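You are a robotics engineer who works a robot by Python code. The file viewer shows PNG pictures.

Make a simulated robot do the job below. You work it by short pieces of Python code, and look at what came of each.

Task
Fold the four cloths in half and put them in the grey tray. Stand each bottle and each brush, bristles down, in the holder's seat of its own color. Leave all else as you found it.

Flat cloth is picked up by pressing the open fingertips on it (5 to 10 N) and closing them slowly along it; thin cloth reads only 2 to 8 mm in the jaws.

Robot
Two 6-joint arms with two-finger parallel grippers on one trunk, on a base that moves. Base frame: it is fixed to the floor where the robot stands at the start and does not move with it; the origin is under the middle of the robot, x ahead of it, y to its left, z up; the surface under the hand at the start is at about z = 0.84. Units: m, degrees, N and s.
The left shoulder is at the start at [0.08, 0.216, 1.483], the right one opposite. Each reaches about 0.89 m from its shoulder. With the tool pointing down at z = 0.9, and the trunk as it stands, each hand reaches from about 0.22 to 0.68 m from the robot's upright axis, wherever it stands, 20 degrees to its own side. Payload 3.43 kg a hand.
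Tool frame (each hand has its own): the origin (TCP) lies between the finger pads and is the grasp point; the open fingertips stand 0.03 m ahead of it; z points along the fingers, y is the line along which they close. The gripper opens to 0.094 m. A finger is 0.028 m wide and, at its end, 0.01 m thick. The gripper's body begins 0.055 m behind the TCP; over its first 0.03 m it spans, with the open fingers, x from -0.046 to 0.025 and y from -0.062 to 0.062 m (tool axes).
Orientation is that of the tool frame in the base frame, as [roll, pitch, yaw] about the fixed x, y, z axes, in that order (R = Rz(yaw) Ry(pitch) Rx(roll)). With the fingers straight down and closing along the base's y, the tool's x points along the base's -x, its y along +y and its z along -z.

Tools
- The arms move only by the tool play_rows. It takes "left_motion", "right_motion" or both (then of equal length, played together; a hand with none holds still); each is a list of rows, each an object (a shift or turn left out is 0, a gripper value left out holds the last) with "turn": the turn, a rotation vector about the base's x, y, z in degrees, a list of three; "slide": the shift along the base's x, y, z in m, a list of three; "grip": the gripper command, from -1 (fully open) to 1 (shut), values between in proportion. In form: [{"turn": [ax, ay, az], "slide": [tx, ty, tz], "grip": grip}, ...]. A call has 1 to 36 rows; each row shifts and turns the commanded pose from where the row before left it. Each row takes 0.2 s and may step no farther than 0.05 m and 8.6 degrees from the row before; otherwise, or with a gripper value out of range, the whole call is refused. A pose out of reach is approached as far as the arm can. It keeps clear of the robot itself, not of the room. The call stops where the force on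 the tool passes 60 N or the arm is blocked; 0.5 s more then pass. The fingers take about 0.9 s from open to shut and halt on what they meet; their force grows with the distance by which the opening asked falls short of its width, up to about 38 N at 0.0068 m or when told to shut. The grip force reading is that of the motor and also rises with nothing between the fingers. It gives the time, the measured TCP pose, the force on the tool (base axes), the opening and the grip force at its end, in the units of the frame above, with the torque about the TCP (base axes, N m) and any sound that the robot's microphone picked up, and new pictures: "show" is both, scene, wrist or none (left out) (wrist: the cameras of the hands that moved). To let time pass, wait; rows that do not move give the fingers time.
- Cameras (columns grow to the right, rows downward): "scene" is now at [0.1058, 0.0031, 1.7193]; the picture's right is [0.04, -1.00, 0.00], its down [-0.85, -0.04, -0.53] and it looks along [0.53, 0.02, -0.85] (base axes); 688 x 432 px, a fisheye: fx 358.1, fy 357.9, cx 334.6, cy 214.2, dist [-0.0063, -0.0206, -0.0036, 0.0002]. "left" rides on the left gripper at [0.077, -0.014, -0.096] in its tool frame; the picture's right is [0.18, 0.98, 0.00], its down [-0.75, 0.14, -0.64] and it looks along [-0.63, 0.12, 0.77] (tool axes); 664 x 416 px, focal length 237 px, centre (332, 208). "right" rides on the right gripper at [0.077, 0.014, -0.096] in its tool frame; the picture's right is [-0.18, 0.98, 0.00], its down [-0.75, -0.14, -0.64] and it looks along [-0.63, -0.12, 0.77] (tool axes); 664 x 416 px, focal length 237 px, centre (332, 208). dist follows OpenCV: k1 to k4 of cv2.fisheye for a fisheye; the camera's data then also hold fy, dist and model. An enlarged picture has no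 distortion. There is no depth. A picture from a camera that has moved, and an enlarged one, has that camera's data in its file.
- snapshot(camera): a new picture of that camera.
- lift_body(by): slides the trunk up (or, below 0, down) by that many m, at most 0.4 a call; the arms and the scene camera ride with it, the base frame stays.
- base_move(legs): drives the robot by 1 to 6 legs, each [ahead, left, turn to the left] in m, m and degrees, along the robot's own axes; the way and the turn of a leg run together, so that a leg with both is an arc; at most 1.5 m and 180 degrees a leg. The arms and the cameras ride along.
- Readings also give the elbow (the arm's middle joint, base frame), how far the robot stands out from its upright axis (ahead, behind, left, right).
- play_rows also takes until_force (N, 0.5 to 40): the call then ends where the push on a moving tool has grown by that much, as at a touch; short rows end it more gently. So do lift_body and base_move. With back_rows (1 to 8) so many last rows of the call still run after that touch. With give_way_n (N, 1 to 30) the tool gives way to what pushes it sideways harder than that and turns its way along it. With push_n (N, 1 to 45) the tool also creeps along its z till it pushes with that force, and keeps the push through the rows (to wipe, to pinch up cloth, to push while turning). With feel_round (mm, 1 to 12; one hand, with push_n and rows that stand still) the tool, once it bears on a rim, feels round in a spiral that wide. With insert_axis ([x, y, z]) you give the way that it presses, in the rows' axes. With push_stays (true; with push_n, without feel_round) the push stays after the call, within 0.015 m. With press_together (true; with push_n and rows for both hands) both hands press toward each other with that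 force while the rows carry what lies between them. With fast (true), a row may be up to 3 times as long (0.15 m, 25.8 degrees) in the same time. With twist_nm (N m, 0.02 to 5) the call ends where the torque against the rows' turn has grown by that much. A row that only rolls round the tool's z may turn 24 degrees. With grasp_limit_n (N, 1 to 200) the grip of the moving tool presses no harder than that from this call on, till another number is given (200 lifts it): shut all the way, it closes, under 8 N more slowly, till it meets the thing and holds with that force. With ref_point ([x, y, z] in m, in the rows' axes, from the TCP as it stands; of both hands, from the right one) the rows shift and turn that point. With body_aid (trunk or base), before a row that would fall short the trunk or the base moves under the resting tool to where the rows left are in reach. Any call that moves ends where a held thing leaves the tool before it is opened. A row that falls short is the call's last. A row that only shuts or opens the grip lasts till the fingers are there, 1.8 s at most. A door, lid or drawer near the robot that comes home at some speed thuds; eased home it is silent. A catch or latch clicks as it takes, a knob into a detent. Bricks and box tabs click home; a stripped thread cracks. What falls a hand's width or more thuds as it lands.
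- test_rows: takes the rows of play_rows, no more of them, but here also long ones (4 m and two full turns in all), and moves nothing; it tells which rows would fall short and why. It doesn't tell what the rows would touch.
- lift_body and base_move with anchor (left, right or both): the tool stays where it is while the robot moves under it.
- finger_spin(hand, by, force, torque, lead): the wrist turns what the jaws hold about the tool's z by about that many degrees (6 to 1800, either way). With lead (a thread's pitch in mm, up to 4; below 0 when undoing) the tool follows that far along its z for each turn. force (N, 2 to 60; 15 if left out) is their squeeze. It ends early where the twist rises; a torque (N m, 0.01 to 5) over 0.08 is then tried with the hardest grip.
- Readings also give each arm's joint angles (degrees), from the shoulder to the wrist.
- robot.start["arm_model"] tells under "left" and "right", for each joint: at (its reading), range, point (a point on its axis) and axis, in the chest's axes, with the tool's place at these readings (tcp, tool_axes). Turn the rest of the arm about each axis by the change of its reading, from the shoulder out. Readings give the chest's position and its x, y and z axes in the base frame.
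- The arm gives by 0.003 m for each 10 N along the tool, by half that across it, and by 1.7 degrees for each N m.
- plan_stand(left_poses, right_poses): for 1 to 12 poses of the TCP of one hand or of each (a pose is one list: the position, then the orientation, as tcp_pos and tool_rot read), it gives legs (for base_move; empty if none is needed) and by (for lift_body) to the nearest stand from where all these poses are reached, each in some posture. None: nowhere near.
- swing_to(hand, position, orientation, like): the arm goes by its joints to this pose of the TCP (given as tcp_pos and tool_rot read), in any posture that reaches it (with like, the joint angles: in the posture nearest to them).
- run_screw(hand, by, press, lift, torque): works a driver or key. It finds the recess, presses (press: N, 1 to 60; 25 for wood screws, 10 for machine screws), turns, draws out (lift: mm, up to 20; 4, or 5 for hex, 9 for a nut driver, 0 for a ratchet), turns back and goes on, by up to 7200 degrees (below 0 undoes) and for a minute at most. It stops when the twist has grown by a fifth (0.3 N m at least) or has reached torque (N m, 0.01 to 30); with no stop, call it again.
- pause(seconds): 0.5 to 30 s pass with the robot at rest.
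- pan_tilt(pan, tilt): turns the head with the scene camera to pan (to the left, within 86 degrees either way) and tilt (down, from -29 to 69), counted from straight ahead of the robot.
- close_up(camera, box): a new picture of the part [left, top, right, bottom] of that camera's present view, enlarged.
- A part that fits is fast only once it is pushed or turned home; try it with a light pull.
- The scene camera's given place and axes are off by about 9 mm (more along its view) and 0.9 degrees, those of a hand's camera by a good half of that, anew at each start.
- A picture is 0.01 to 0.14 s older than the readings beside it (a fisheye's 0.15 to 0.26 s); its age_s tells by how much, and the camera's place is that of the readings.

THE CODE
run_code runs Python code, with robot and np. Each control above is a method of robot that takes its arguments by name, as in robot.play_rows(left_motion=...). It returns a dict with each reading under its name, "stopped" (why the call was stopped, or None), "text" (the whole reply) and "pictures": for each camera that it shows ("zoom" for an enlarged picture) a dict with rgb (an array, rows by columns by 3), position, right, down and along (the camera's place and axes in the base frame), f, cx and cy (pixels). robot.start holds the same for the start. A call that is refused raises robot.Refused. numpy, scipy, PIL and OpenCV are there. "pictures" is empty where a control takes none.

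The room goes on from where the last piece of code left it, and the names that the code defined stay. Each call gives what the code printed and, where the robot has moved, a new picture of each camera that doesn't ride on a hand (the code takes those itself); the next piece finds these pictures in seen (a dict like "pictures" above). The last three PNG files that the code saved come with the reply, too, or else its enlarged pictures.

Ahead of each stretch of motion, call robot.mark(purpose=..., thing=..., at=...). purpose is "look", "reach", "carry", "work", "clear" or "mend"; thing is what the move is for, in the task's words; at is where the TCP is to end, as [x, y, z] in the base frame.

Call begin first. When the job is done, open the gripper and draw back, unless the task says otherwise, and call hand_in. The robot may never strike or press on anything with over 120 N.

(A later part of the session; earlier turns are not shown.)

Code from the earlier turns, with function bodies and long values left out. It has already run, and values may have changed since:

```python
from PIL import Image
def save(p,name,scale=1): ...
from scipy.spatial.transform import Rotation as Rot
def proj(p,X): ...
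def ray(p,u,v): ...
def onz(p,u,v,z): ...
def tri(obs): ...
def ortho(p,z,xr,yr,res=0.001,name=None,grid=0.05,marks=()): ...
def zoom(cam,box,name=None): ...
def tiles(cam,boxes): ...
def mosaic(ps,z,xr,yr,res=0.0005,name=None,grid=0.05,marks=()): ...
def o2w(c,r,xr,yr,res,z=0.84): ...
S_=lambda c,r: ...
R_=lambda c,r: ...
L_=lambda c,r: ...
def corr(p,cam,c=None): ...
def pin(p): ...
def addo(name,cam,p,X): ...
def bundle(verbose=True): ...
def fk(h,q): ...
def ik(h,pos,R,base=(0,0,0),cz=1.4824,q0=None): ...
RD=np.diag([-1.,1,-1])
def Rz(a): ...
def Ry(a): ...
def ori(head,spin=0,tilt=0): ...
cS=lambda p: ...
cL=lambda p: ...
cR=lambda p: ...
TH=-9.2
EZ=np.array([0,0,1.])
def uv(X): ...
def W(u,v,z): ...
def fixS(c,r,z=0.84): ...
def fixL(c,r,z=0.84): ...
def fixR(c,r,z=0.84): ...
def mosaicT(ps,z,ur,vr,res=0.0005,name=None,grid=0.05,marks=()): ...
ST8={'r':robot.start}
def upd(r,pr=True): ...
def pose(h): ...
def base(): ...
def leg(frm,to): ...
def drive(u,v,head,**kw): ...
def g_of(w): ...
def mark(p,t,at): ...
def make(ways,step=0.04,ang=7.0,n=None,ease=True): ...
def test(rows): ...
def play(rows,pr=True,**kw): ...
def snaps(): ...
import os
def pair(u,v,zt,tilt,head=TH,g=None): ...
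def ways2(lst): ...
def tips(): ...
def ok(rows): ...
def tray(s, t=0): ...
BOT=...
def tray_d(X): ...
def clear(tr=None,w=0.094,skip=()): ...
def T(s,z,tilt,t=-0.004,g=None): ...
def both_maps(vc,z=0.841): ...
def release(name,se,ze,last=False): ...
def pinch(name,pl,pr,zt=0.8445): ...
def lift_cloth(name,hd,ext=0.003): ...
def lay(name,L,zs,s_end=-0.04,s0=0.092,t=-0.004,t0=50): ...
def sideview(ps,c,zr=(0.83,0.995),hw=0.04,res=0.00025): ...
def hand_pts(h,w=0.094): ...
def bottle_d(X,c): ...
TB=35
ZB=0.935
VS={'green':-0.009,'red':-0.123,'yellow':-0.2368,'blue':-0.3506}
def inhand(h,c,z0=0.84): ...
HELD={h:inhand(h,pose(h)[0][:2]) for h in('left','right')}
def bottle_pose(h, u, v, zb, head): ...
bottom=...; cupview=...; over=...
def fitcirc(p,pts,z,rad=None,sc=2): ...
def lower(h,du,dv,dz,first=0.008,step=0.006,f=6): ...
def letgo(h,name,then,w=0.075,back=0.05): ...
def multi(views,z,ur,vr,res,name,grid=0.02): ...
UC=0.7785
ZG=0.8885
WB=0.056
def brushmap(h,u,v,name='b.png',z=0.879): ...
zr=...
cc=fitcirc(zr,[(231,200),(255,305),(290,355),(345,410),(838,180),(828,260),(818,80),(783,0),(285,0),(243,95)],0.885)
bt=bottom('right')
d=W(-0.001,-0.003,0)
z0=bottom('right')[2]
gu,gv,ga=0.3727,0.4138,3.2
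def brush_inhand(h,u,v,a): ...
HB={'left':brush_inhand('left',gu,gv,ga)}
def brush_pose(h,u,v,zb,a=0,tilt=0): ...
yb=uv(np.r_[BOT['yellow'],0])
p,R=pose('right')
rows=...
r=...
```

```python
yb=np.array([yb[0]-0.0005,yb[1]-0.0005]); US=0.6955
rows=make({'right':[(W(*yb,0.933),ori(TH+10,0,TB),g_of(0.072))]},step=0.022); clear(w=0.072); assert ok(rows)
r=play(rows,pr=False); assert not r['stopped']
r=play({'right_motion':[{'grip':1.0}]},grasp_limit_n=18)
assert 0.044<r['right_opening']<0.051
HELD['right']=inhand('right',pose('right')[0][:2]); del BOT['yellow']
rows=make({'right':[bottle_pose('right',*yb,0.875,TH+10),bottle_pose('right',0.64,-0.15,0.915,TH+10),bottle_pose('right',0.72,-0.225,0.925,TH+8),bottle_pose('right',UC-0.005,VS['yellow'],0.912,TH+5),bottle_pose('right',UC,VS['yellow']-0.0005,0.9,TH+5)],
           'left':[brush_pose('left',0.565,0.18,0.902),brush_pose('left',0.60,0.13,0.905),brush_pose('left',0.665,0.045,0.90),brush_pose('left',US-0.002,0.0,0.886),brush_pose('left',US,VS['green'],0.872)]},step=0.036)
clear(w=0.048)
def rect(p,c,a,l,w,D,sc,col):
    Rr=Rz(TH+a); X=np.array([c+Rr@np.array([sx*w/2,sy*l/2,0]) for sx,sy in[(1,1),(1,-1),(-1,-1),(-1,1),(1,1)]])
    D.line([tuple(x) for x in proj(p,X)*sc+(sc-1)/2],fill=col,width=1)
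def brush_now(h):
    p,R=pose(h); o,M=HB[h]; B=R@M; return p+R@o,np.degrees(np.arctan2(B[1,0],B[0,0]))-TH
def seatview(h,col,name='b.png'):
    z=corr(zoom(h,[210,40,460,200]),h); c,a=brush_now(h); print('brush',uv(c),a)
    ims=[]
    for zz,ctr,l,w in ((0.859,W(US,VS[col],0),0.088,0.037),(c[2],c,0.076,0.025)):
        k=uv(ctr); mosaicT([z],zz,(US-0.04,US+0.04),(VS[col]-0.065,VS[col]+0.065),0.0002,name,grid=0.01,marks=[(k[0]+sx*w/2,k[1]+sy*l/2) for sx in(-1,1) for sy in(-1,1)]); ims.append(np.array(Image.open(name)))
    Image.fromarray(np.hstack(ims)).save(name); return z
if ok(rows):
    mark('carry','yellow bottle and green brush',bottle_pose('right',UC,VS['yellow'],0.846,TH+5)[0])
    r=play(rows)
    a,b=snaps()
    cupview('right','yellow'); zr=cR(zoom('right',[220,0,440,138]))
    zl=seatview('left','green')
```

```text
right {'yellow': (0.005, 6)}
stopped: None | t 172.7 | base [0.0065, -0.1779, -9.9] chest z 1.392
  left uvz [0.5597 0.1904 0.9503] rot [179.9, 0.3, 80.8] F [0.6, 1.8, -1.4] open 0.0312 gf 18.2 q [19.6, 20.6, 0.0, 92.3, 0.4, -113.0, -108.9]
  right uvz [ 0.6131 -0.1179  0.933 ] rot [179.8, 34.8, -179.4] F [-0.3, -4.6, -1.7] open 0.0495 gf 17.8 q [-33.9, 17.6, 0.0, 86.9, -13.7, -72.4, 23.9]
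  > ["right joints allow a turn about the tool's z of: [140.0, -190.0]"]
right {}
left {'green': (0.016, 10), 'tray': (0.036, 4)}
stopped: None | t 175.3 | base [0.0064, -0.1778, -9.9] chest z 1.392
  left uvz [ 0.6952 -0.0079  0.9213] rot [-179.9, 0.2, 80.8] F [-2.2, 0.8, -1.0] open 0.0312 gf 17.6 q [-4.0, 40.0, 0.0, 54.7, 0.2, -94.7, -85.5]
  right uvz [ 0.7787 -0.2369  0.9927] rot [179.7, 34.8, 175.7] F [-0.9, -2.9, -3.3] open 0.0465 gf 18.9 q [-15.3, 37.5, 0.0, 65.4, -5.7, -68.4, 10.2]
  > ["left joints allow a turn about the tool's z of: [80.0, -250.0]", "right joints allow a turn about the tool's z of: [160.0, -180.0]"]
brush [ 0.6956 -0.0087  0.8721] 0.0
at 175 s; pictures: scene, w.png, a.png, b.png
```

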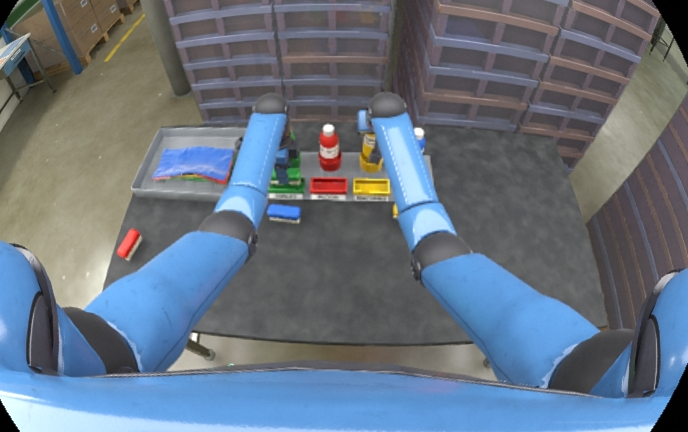

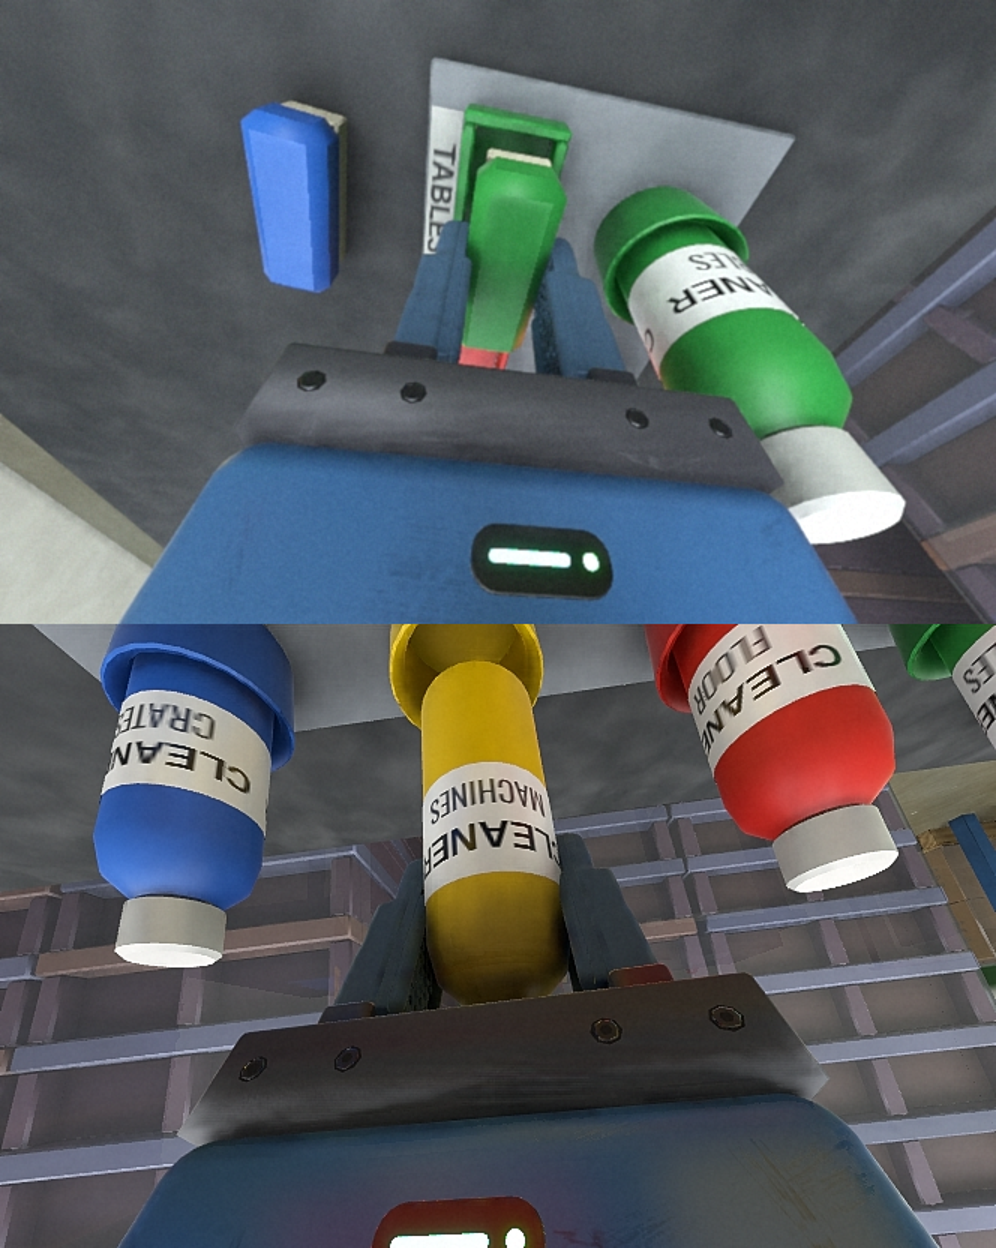

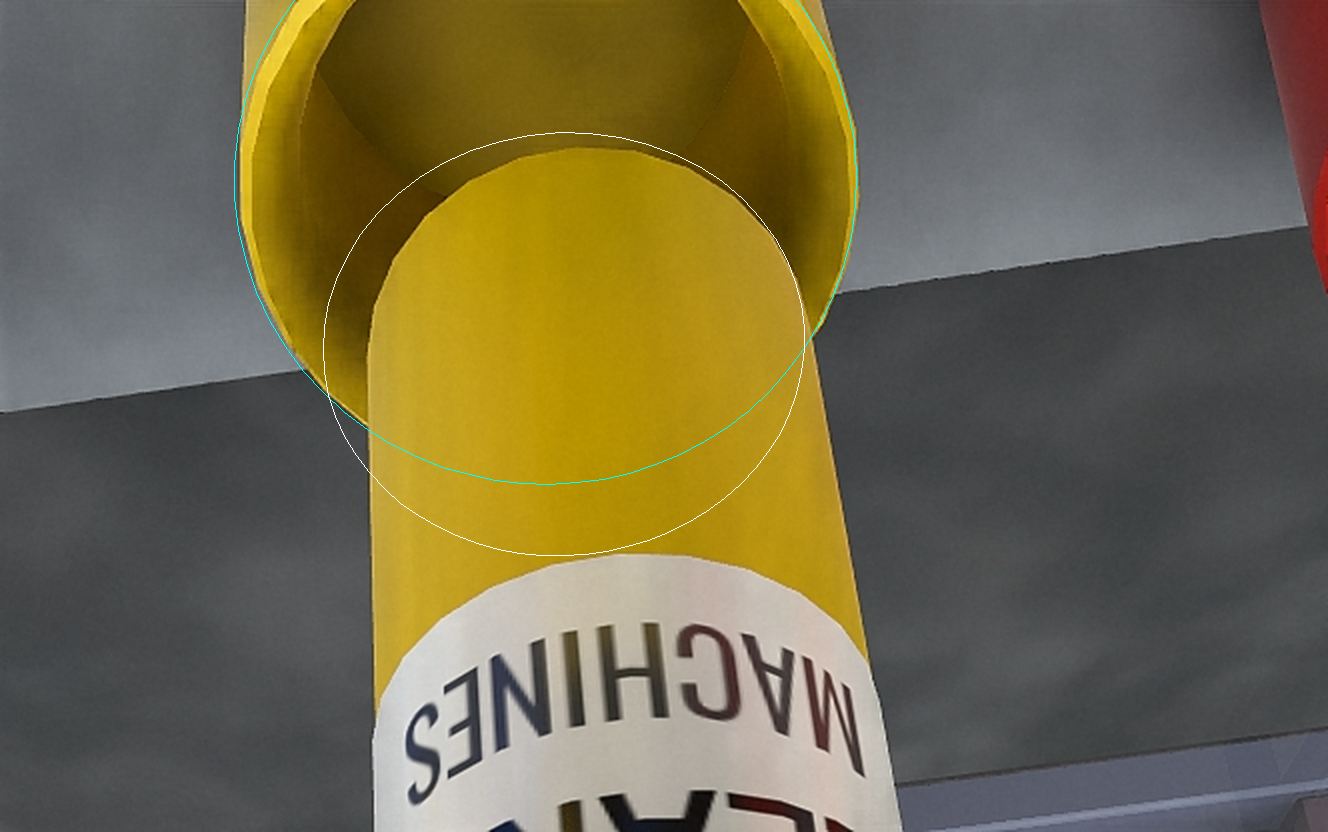

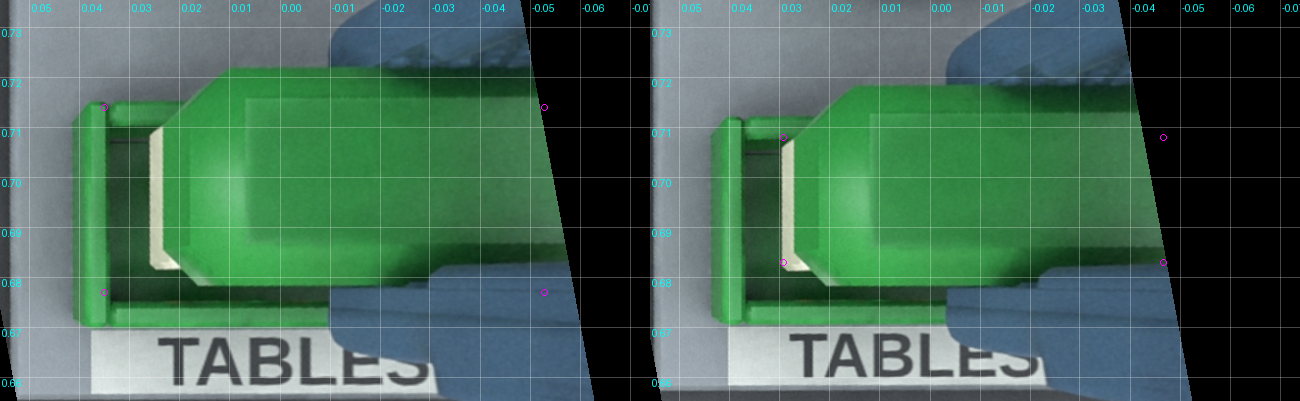

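```python
pr_,Rr=pose('right'); dr=W(-0.0022,-0.0022,0); zr0=bottom('right')[2]
pl_,Rl=pose('left'); dl=W(-0.0014,-0.0005,0); zl0=brush_now('left')[0][2]
rows=make({'right':[(pr_+dr+EZ*(0.893-zr0),Rr),(pr_+dr+EZ*(0.855-zr0),Rr)],
           'left':[(pl_+dl+EZ*(0.867-zl0),Rl),(pl_+dl+EZ*(0.851-zl0),Rl)]},step=0.014); clear(w=0.048)
assert ok(rows)
r=play(rows); assert not r['stopped']
r=play({'left_motion':[{'slide':[0,0,-0.003]}]*4},until_force=5); print(uv(brush_now('left')[0]))
r=play({'right_motion':[{'slide':[0,0,-0.003]}]*5},until_force=6); print(uv(bottom('right')))
a,b=snaps(); zs=zoom('scene',[255,130,345,215],'a.png')
```

```text
right {'blue': (0.046, 4)}
left {'green': (0.011, 6), 'table': (0.03, 6)}
stopped: None | t 176.9 | base [0.0065, -0.1778, -9.9] chest z 1.392
  left uvz [ 0.6939 -0.0079  0.9001] rot [-179.8, 0.2, 80.8] F [0.2, 0.5, -1.2] open 0.0312 gf 17.8 q [-4.0, 40.0, 0.0, 50.8, 0.2, -90.9, -85.5]
  right uvz [ 0.7764 -0.239   0.9477] rot [179.7, 34.8, 175.7] F [-1.0, -2.2, -4.2] open 0.0465 gf 18.1 q [-15.1, 36.5, 0.0, 59.1, -6.0, -61.1, 10.9]
  > ["left joints allow a turn about the tool's z of: [80.0, -250.0]", "right joints allow a turn about the tool's z of: [160.0, -180.0]"]
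stopped: stopped in row 4 (left hand): the force on the tool changed by as much as was asked; the commanded pose now lies on the row's line, as far along as the tool got | t 178.2 | base [0.0066, -0.1779, -9.9] chest z 1.3919
  left uvz [ 0.6948 -0.008   0.8957] rot [-179.8, 0.2, 80.8] F [1.4, -0.1, 0.1] open 0.0312 gf 17.6 q [-4.0, 40.3, 0.0, 49.5, 0.2, -89.9, -85.5]
  right uvz [ 0.7769 -0.2391  0.9475] rot [179.7, 34.8, 175.7] F [0.1, -1.3, -3.3] open 0.0465 gf 18.0 q [-15.1, 36.5, 0.0, 59.0, -6.0, -61.2, 10.9]
  > ["left joints allow a turn about the tool's z of: [80.0, -250.0]", "stopped in row 4 (left hand): the force on the tool changed by as much as was asked; the commanded pose now lies on the row's line, as far along as the tool got"]
[ 0.6951 -0.0089  0.8465]
stopped: stopped in row 4 (right hand): the force on the tool changed by as much as was asked; the commanded pose now lies on the row's line, as far along as the tool got | t 179.6 | base [0.0065, -0.1778, -9.9] chest z 1.3919
  left uvz [ 0.6941 -0.0079  0.8961] rot [-179.8, 0.2, 80.8] F [0.7, 2.1, 0.3] open 0.0312 gf 18.0 q [-4.0, 40.3, 0.0, 49.5, 0.2, -89.9, -85.5]
  right uvz [ 0.7768 -0.2389  0.9438] rot [179.7, 34.7, 175.7] F [0.3, -2.5, -1.2] open 0.0465 gf 18.7 q [-15.1, 36.8, 0.0, 57.8, -6.0, -60.4, 11.0]
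  > ["right joints allow a turn about the tool's z of: [160.0, -180.0]", "stopped in row 4 (right hand): the force on the tool changed by as much as was asked; the commanded pose now lies on the row's line, as far along as the tool got"]
[ 0.7766 -0.2388  0.8508]
at 180 s; pictures: scene, w.png, a.png
```

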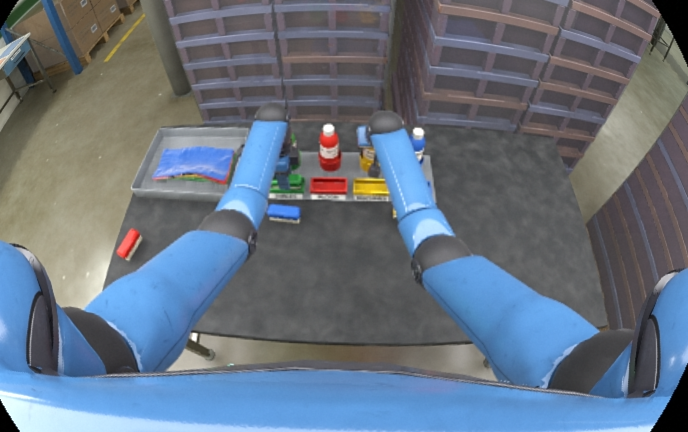

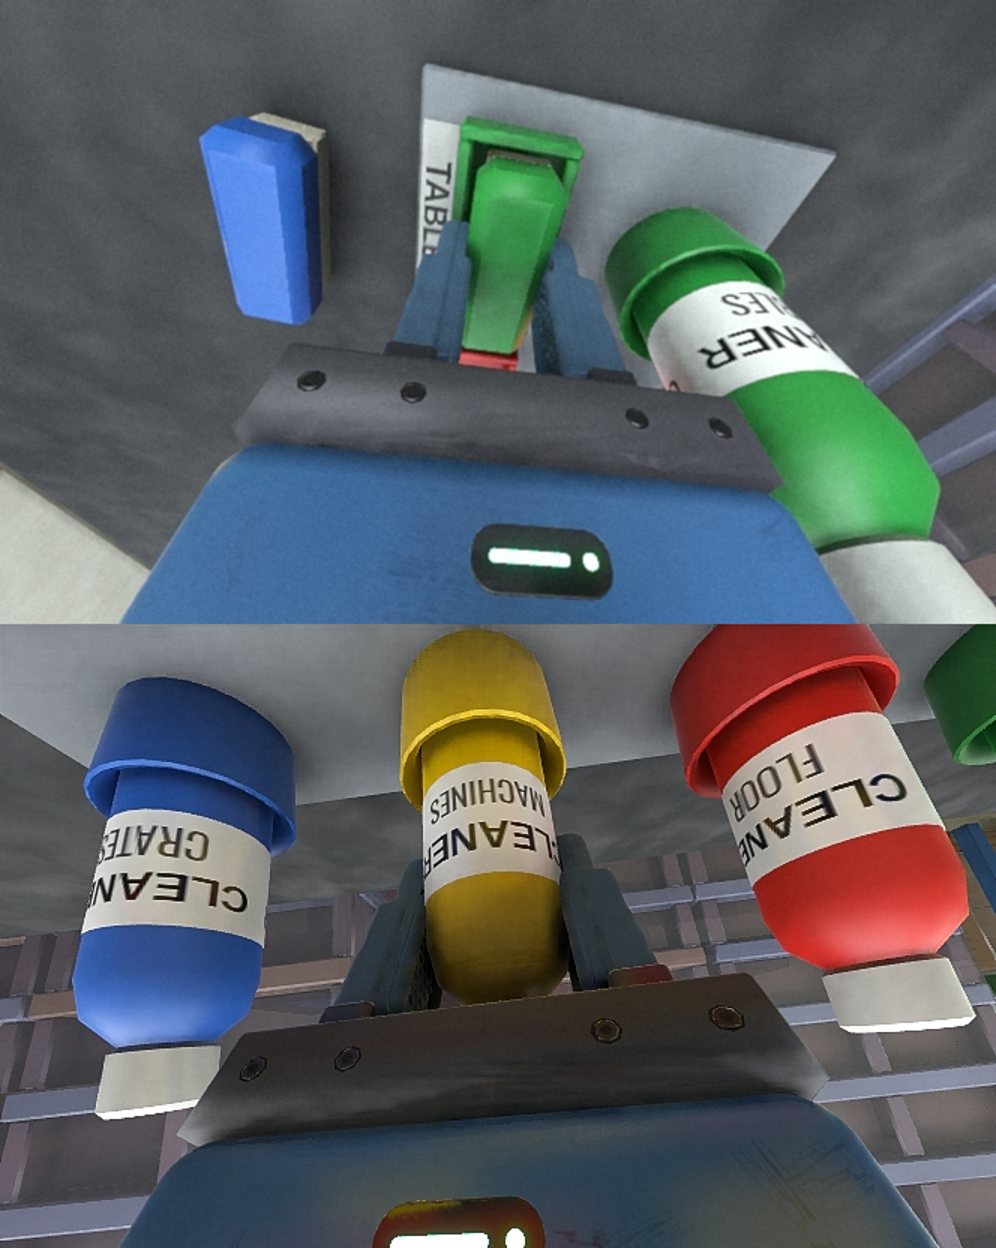

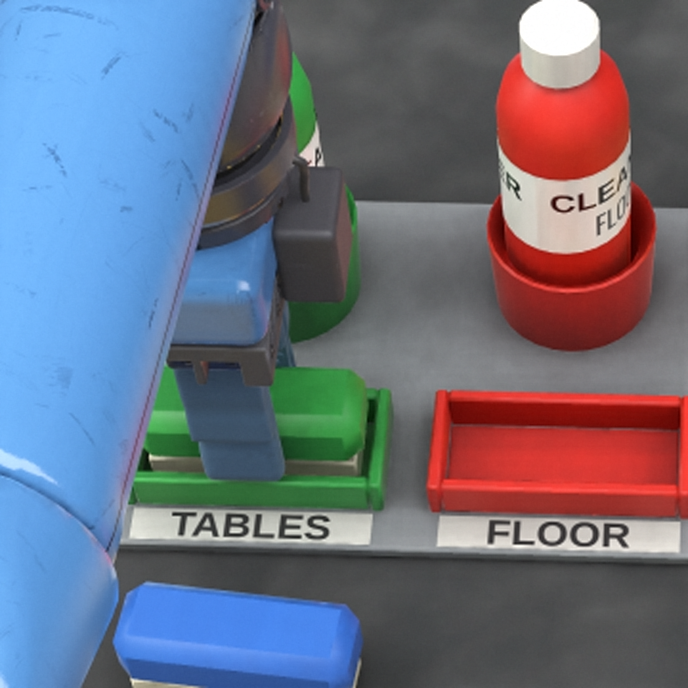

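```python
BOT['yellow']=W(0.7785,-0.237,0)[:2]
mark('clear','yellow bottle and green brush',pose('right')[0])
r=play({'left_motion':[{'grip':g_of(0.05)}],'right_motion':[{'grip':g_of(0.075)}]},pr=False)
from scipy.spatial.distance import cdist
def hh():
    tr=ST8['traj']; A=hand_pts('left',0.056);B=hand_pts('right',0.056); o=[]
    for i in range(len(tr['left'][0])):
        Xa=A[:,:3]@tr['left'][1][i].T+tr['left'][0][i]; Xb=B[:,:3]@tr['right'][1][i].T+tr['right'][0][i]
        o.append((cdist(Xa,Xb)-A[:,3,None]-B[None,:,3]).min())
    print('hand-hand',round(min(o),3))
ru,rv,ra=0.4795,0.4158,71.7; bu,bv,ba=0.5995,-0.015,-5.4
pl_,Rl=pose('left'); p,R=pose('right')
def plan(roll):
    Rb=Rz(TH+ba)@Rot.from_euler('x',roll,degrees=True).as_matrix()@Rz(90)@RD
    return Rb,make({'left':[(pl_+W(-0.004,0,0.04),Rl,None),(W(0.645,0.06,0.965),ori(TH,-80,3),g_of(WB)),(W(0.55,0.26,0.96),ori(TH,-48,4),g_of(WB)),(W(ru+0.005,rv-0.015,0.945),ori(TH,ra-93,1),g_of(WB)),(W(ru,rv,0.93),ori(TH,ra-90,0),g_of(WB))],
           'right':[(p-R[:,2]*0.05+EZ*0.012,R,None),(W(0.67,-0.225,0.995),ori(TH+5,15,26),g_of(0.07)),(W(0.61,-0.13,0.97),ori(TH+5,50,10),g_of(WB)),(W(bu,bv-0.03,0.947),Rz(-5)@Rb,g_of(WB)),(W(bu,bv,0.86)-Rb[:,2]*0.07,Rb,g_of(WB))]},step=0.042,ang=7.5)
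for roll in (0,10):
    Rb,rows=plan(roll); print(roll,uv(Rb[:,2]),len(rows['left_motion']),ok(rows)); clear(w=0.07); hh()
    q,e,_=ik('right',W(bu,bv,0.8585)-Rb[:,2]*0.03,Rb,base(),1.392); print(q.round(0),e)
```

```text
0 [ 0.  0. -1.] 16 True
left {'green': (0.006, 0), 'tray': (0.048, 8), 'table': (0.026, 0)}
right {'red': (0.04, 0), 'blue': (0.036, 1), 'yellow': (0.009, 0)}
hand-hand 0.118
[-38.  58.   0.  12.   0. -71. -47.] 0.31545886000361356
10 [ 0.0163  0.1729 -0.9848] 16 True
left {'green': (0.006, 0), 'tray': (0.048, 7), 'table': (0.026, 0)}
right {'red': (0.04, 0), 'blue': (0.036, 1), 'yellow': (0.009, 0)}
hand-hand 0.118
[-35.  43.   0.  42.   8. -79. -51.] 3.233574551539801e-13
at 181 s; pictures: scene
```

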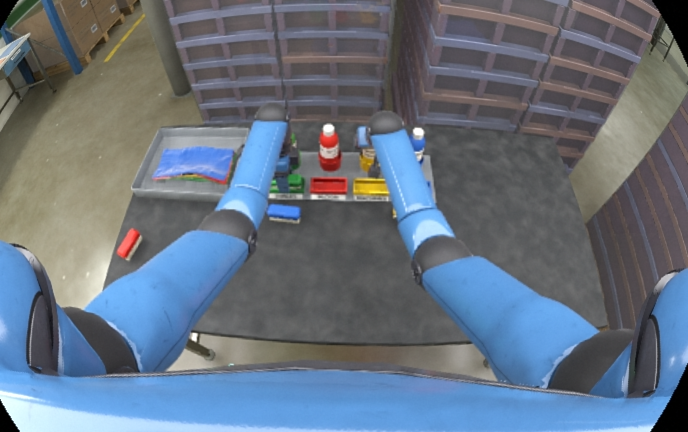

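```python
Rb,rows=plan(8); assert ok(rows)
mark('reach','red brush and blue brush',W(ru,rv,ZG))
r=play(rows)
brushmap('left',ru,rv,'a.png'); brushmap('right',bu,bv,'b.png')
Image.fromarray(np.hstack([np.array(Image.open('a.png')),np.array(Image.open('b.png'))])).save('a.png'); os.remove('b.png')
zs=zoom('scene',[255,110,445,230],'z1.png')
```

```text
stopped: None | t 185.4 | base [0.0065, -0.1778, -9.9] chest z 1.392
  left uvz [0.4797 0.4158 0.9302] rot [179.8, -0.1, 152.6] F [0.6, 1.1, -1.3] open 0.0563 gf 0.0 q [46.5, 28.8, 0.0, 75.7, -0.1, -104.3, -64.3]
  right uvz [ 0.5983 -0.0244  0.9296] rot [179.8, 8.0, -104.6] F [0.1, 0.9, -2.2] open 0.0558 gf 0.1 q [-35.6, 42.4, 0.0, 51.2, 6.2, -88.6, -49.3]
  > ["left joints allow a turn about the tool's z of: [100.0, -230.0]", "right joints allow a turn about the tool's z of: [220.0, -120.0]"]
at 185 s; pictures: scene, a.png, z1.png
```

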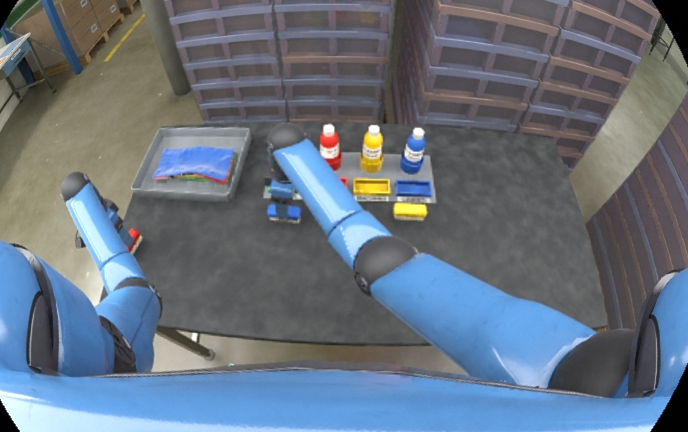

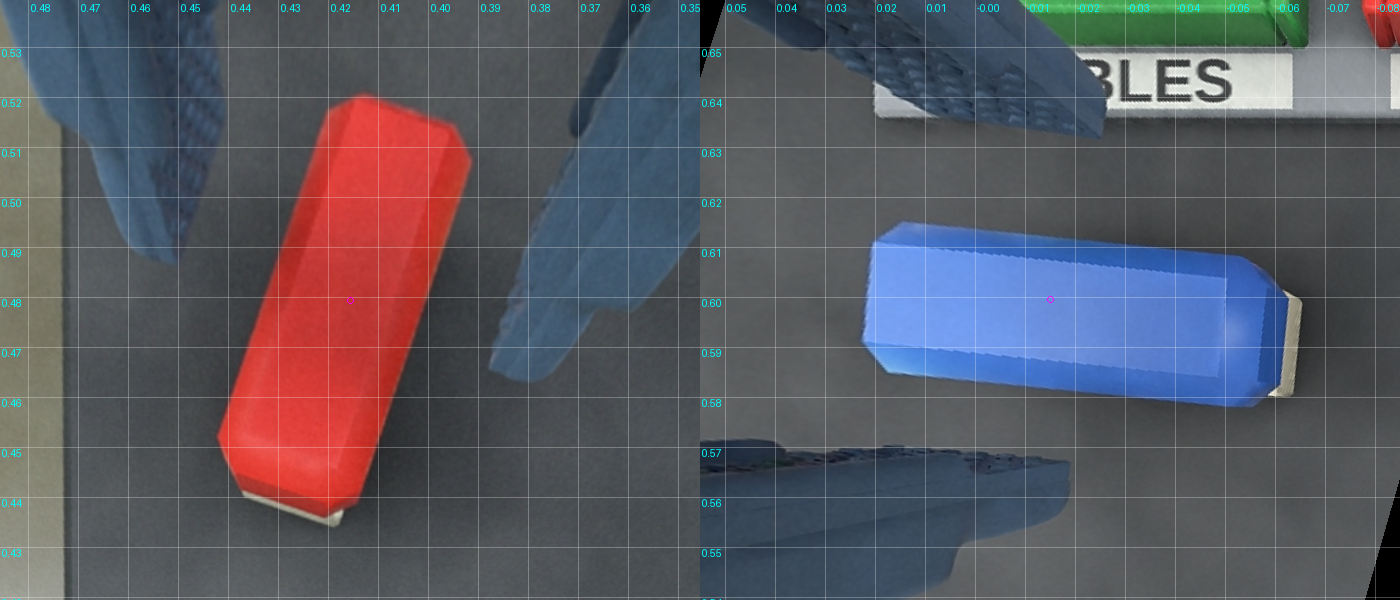

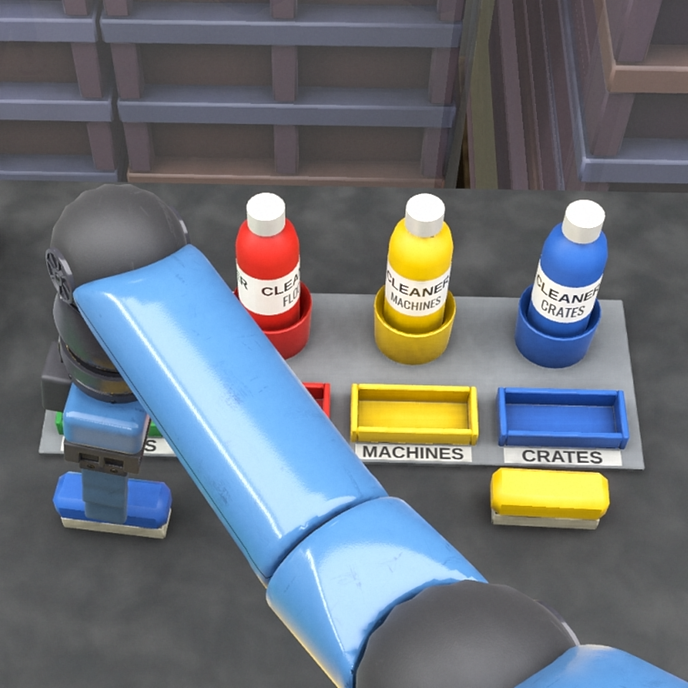

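```python
ru,rv,ra=0.4829,0.4162,71.6; bu,bv,ba=0.5977,-0.0141,-6.0
Rb=Rz(TH+ba)@Rot.from_euler('x',8,degrees=True).as_matrix()@Rz(90)@RD
rows=make({'left':[(W(ru,rv,0.918),ori(TH,ra-90,0)),(W(ru,rv,ZG),ori(TH,ra-90,0))],
           'right':[(W(bu,bv,0.8605)-Rb[:,2]*0.06,Rb),(W(bu,bv,0.8605)-Rb[:,2]*0.03,Rb)]},step=0.018); assert ok(rows)
r=play(rows,pr=False); assert not r['stopped']
r=play({'left_motion':[{'grip':1.0}],'right_motion':[{'grip':1.0}]},grasp_limit_n=20)
assert 0.028<r['left_opening']<0.034 and 0.028<r['right_opening']<0.034
HB={'left':brush_inhand('left',ru,rv,ra),'right':brush_inhand('right',bu,bv,ba)}
US=0.694
rows=make({'left':[brush_pose('left',ru,rv,0.872,ra),brush_pose('left',0.52,0.33,0.90,56),brush_pose('left',0.585,0.10,0.905,16),brush_pose('left',0.645,-0.085,0.90,1),brush_pose('left',US-0.006,VS['red'],0.885),brush_pose('left',US,VS['red'],0.872)],
           'right':[brush_pose('right',bu,bv,0.872,ba),brush_pose('right',0.605,-0.075,0.902,-4),brush_pose('right',0.635,-0.23,0.905,-1),brush_pose('right',0.675,-0.335,0.897),brush_pose('right',US-0.002,VS['blue'],0.882),brush_pose('right',US,VS['blue'],0.872)]},step=0.042,ang=7.5)
clear(w=0.032); hh(); print(len(rows['left_motion']))
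if ok(rows):
    mark('carry','red brush and blue brush',brush_pose('left',US,VS['red'],0.8465)[0])
    r=play(rows)
    a,b=snaps()
    zl=seatview('left','red','a.png'); zr=seatview('right','blue','b.png')
    Image.fromarray(np.vstack([np.array(Image.open('a.png')),np.array(Image.open('b.png'))])).save('a.png'); os.remove('b.png')
```

```text
stopped: None | t 188.4 | base [0.0065, -0.1779, -9.9] chest z 1.392
  left uvz [0.4829 0.4162 0.8881] rot [-179.7, 0.0, 152.6] F [-0.5, 2.4, -0.4] open 0.0312 gf 17.4 q [46.4, 29.0, 0.0, 67.7, 0.2, -97.0, -64.2]
  right uvz [ 0.5978 -0.0189  0.8899] rot [-179.8, 8.0, -105.1] F [-1.0, -0.8, 0.4] open 0.0312 gf 16.5 q [-36.2, 44.4, 0.0, 40.4, 5.9, -79.3, -49.2]
  > ["left joints allow a turn about the tool's z of: [100.0, -230.0]", "right joints allow a turn about the tool's z of: [220.0, -120.0]"]
left {'red': (0.022, 18), 'tray': (0.048, 10), 'table': (0.018, 0)}
right {'blue': (0.022, 18), 'table': (0.018, 0)}
hand-hand 0.113
18
stopped: None | t 192.5 | base [0.0065, -0.1778, -9.8] chest z 1.392
  left uvz [ 0.6936 -0.1235  0.9208] rot [-180.0, 0.3, 81.0] F [-0.4, 1.3, 1.1] open 0.0312 gf 16.9 q [-15.1, 44.7, 0.0, 45.8, 0.3, -90.4, -74.3]
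  right uvz [ 0.6944 -0.3555  0.9227] rot [-179.8, 8.0, -99.1] F [-0.4, -0.4, -2.8] open 0.0312 gf 18.8 q [-1.3, 40.0, 0.0, 54.5, 8.1, -94.1, -88.6]
  > ["left joints allow a turn about the tool's z of: [90.0, -240.0]", "right joints allow a turn about the tool's z of: [260.0, -80.0]"]
brush [ 0.6939 -0.1238  0.8727] 0.001570784514520085
brush [ 0.6938 -0.3507  0.8728] -3.552713678800501e-15
at 192 s; pictures: scene, w.png, a.png
```

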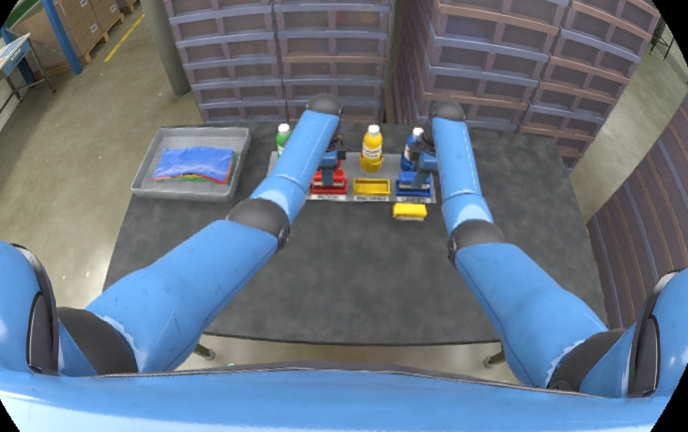

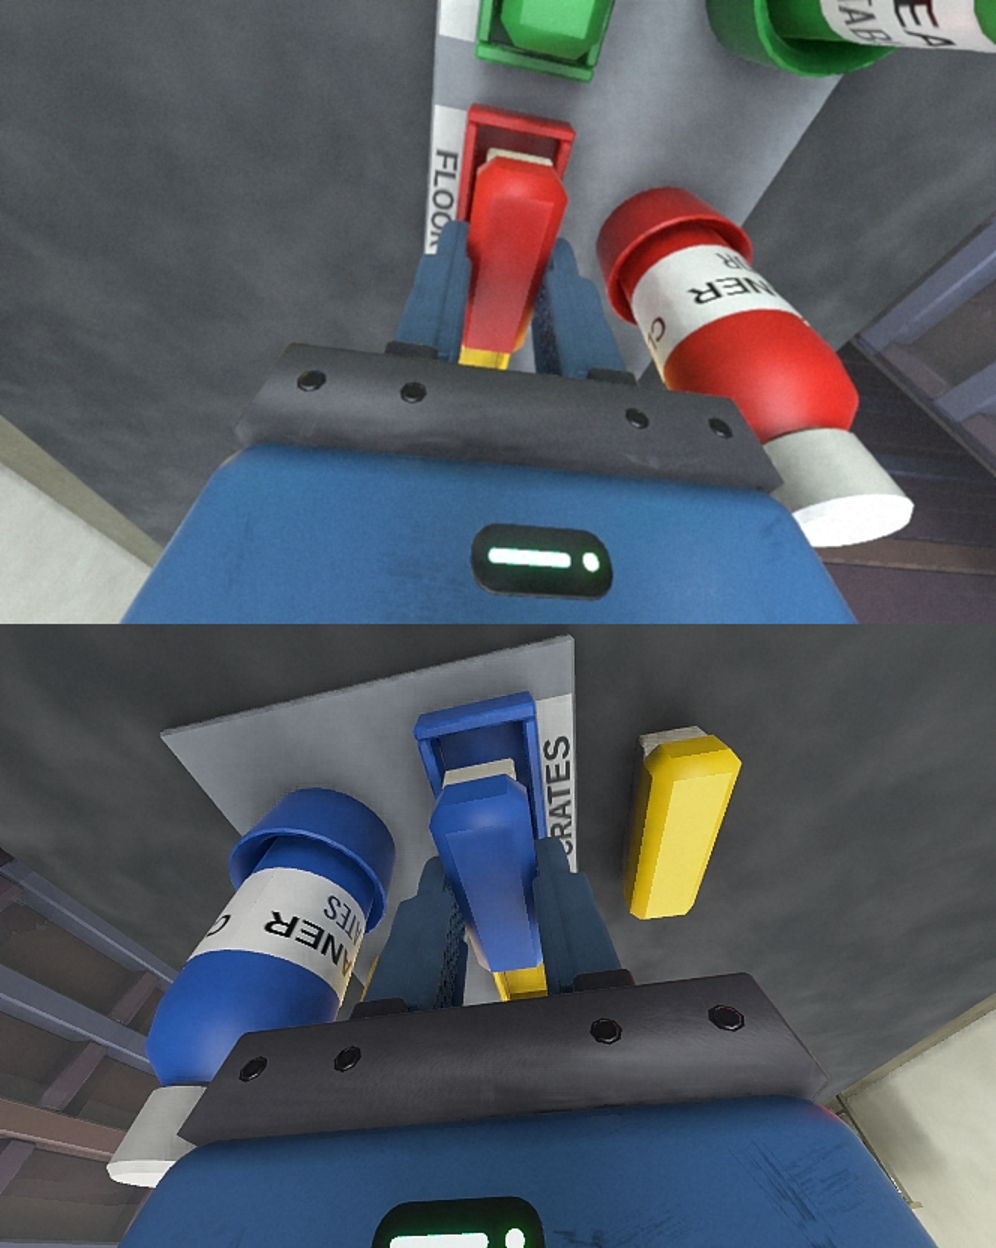

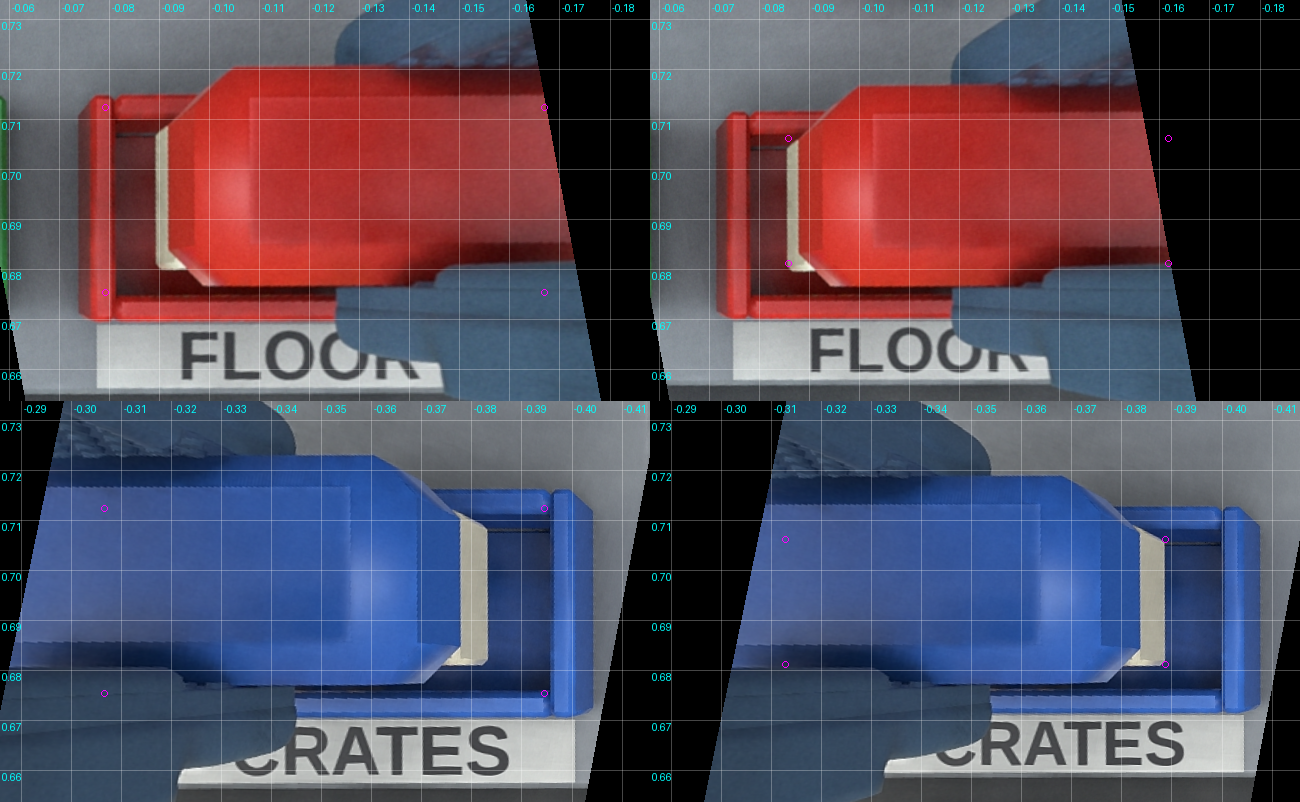

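```python
w={}
for h,d in (('left',W(0,-0.0012,0)),('right',W(0,-0.001,0))):
    p,R=pose(h); z0=brush_now(h)[0][2]; w[h]=[(p+d+EZ*(0.867-z0),R),(p+d+EZ*(0.8505-z0),R)]
rows=make(w,step=0.012); clear(w=0.032); assert ok(rows)
r=play(rows,pr=False); assert not r['stopped']
seq=[{'slide':[0,0,-0.003]}]*3
r=play({'left_motion':seq,'right_motion':seq},until_force=5)
print([uv(brush_now(h)[0]) for h in('left','right')])
a,b=snaps()
zy=cR(zoom('right',[380,40,560,220])); mosaicT([zy],0.879,(0.6155-0.04,0.6155+0.04),(-0.335-0.06,-0.335+0.06),0.0002,'a.png',grid=0.01,marks=[(0.6155,-0.335)]);
```

```text
left {'red': (0.014, 4), 'table': (0.029, 4)}
right {'blue': (0.013, 4), 'table': (0.029, 4)}
stopped: stopped in row 3 (right hand): the force on the tool changed by as much as was asked; the commanded pose now lies on the row's line, as far along as the tool got | t 194.8 | base [0.0065, -0.1779, -9.9] chest z 1.3919
  left uvz [ 0.694  -0.1242  0.8946] rot [180.0, 0.1, 81.0] F [1.9, 2.5, 2.2] open 0.0312 gf 17.2 q [-15.2, 46.2, 0.0, 38.2, 0.1, -84.3, -74.2]
  right uvz [ 0.6952 -0.3564  0.8966] rot [-179.8, 8.0, -99.1] F [-1.6, -1.8, -1.1] open 0.0312 gf 18.8 q [-1.3, 40.7, 0.0, 48.5, 8.0, -88.9, -89.3]
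  > ["left joints allow a turn about the tool's z of: [90.0, -240.0]", "right joints allow a turn about the tool's z of: [260.0, -80.0]", "stopped in row 3 (right hand): the force on the tool changed by as much as was asked; the commanded pose now lies on the row's line, as far along as the tool got"]
[array([ 0.6943, -0.1243,  0.8465]), array([ 0.6946, -0.3517,  0.8467])]
at 195 s; pictures: scene, w.png, a.png
```

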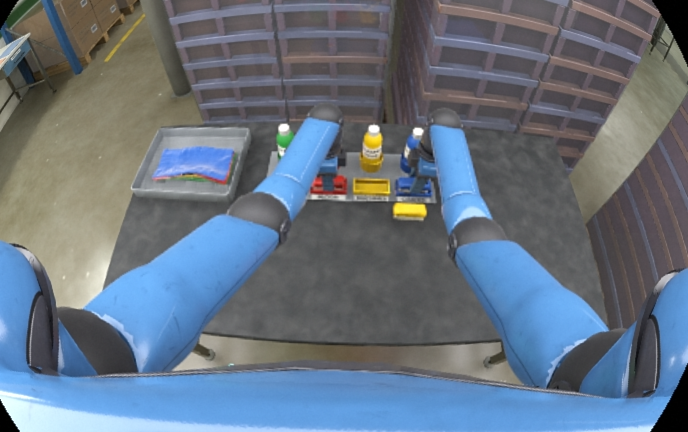

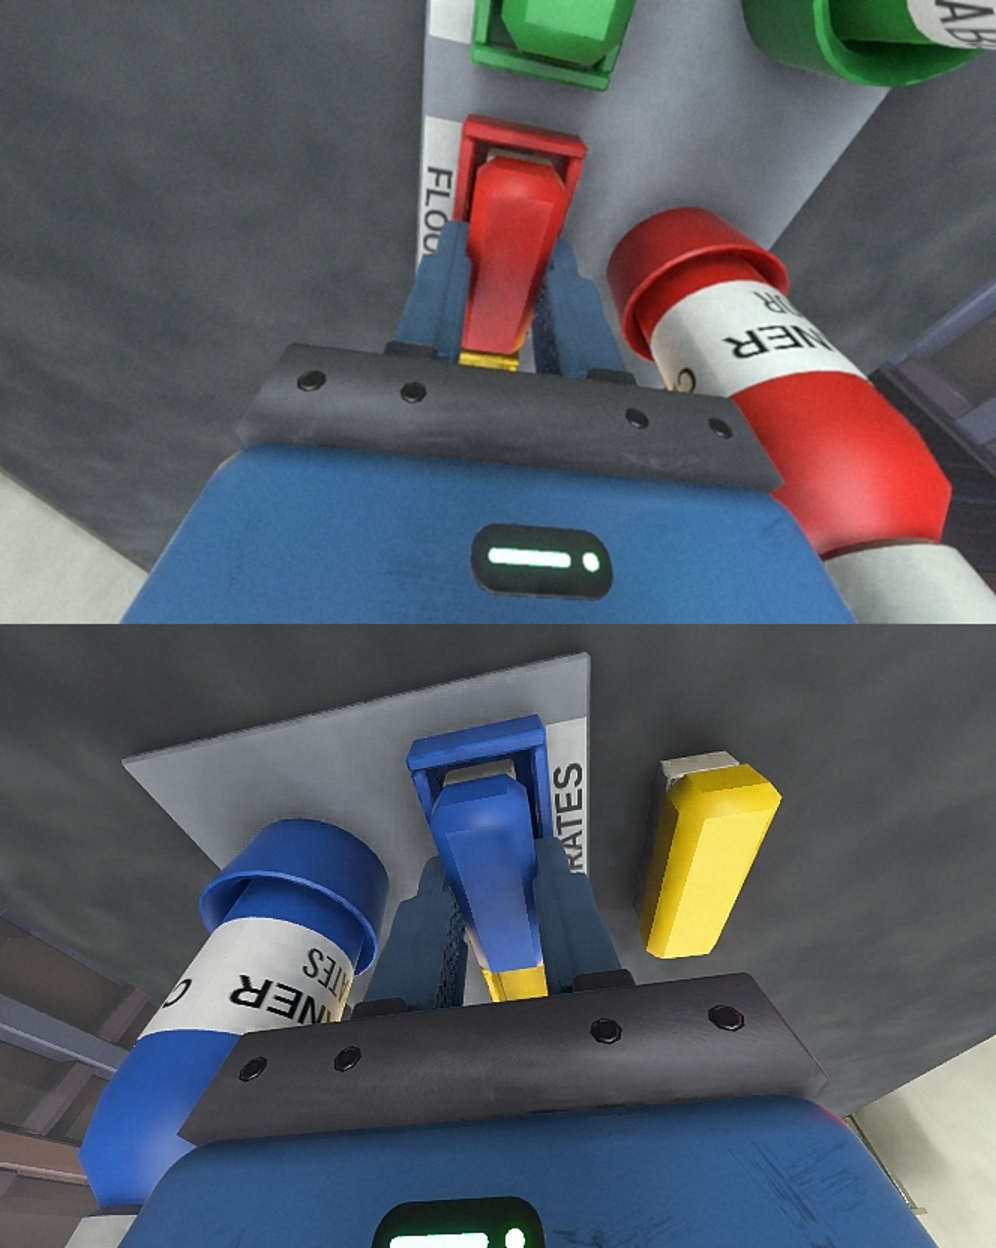

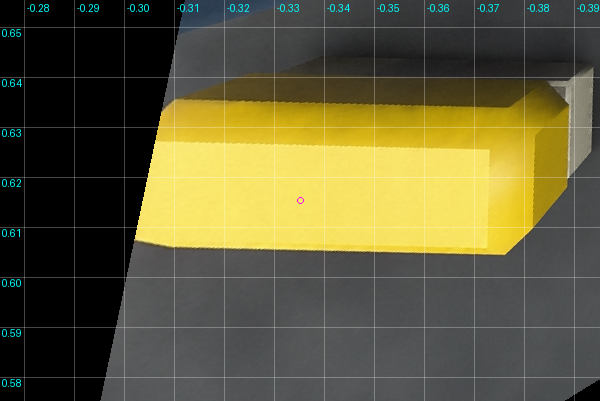

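```python
mark('clear','red brush and blue brush',W(0.47,0.08,1.0))
r=play({'left_motion':[{'grip':g_of(0.052)}],'right_motion':[{'grip':g_of(0.052)}]},pr=False)
yu,yv,ya=0.616,-0.3362,-1.4
pl_,Rl=pose('left'); p,R=pose('right'); Ry_=ori(TH,90+ya,0)
rows=make({'left':[(pl_+W(-0.004,0,0.04),Rl,None),(W(0.64,-0.09,0.965),ori(TH,-88,6),g_of(0.06)),(W(0.54,0.01,0.985),ori(TH,-85,17),-1),(W(0.48,0.07,0.99),ori(TH,-85,22),-1)],
           'right':[(p+W(-0.003,0,0.036),R,None),(W(0.655,-0.347,0.942),ori(TH,90,0)@Ry(-3),None),(W(yu+0.002,yv,0.928),Ry_,None),(W(yu,yv,ZG),Ry_,None)]},step=0.036)
clear(w=0.052); hh(); print(len(rows['left_motion']))
tr=ST8['traj']['right']; print(np.array([uv(a+0.03*b[:,2]) for a,b in zip(*tr)]))
```

```text
left {'red': (0.013, 0), 'table': (0.024, 0)}
right {'blue': (0.013, 0), 'table': (0.018, 12)}
hand-hand 0.112
12
[[ 0.6945 -0.3523  0.8675]
 [ 0.694  -0.3523  0.8844]
 [ 0.6912 -0.3523  0.9039]
 [ 0.6753 -0.3497  0.9098]
 [ 0.6556 -0.3455  0.912 ]
 [ 0.6439 -0.3426  0.9113]
 [ 0.6332 -0.3397  0.9089]
 [ 0.6246 -0.3374  0.9052]
 [ 0.6191 -0.3362  0.9005]
 [ 0.6173 -0.3362  0.8936]
 [ 0.6164 -0.3362  0.8792]
 [ 0.616  -0.3362  0.8653]
 [ 0.616  -0.3362  0.8585]]
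at 196 s; pictures: scene
```

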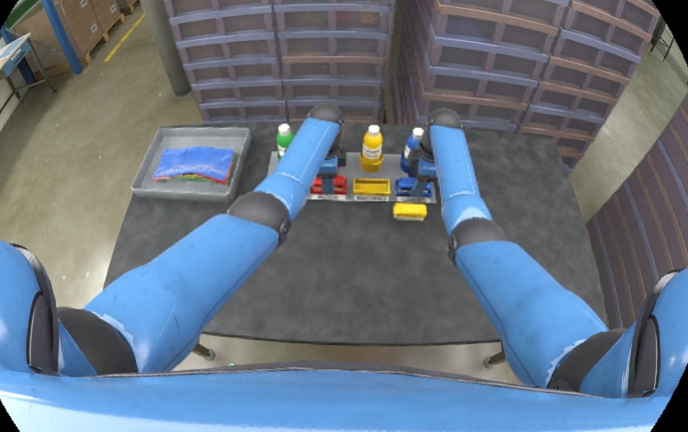

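```python
assert ok(rows)
mark('reach','yellow brush',W(yu,yv,ZG))
r=play(rows); assert not r['stopped']
zz=brushmap('right',yu,yv,'a.png')
a,b=snaps()
```

```text
stopped: None | t 198.4 | base [0.0065, -0.1779, -9.9] chest z 1.392
  left uvz [0.4797 0.0694 0.9904] rot [158.0, 1.9, 85.1] F [0.5, 1.3, -0.5] open 0.0938 gf 0.1 q [6.9, -4.7, 0.0, 129.9, 2.6, -103.2, -90.7]
  right uvz [ 0.6161 -0.3356  0.8881] rot [-180.0, 0.2, -100.5] F [0.2, -0.6, -0.7] open 0.0522 gf 0.1 q [-6.9, 25.0, 0.0, 74.2, 0.2, -99.1, -82.2]
  > ["left joints allow a turn about the tool's z of: [80.0, -260.0]", "right joints allow a turn about the tool's z of: [250.0, -90.0]"]
at 198 s; pictures: scene, a.png, w.png
```

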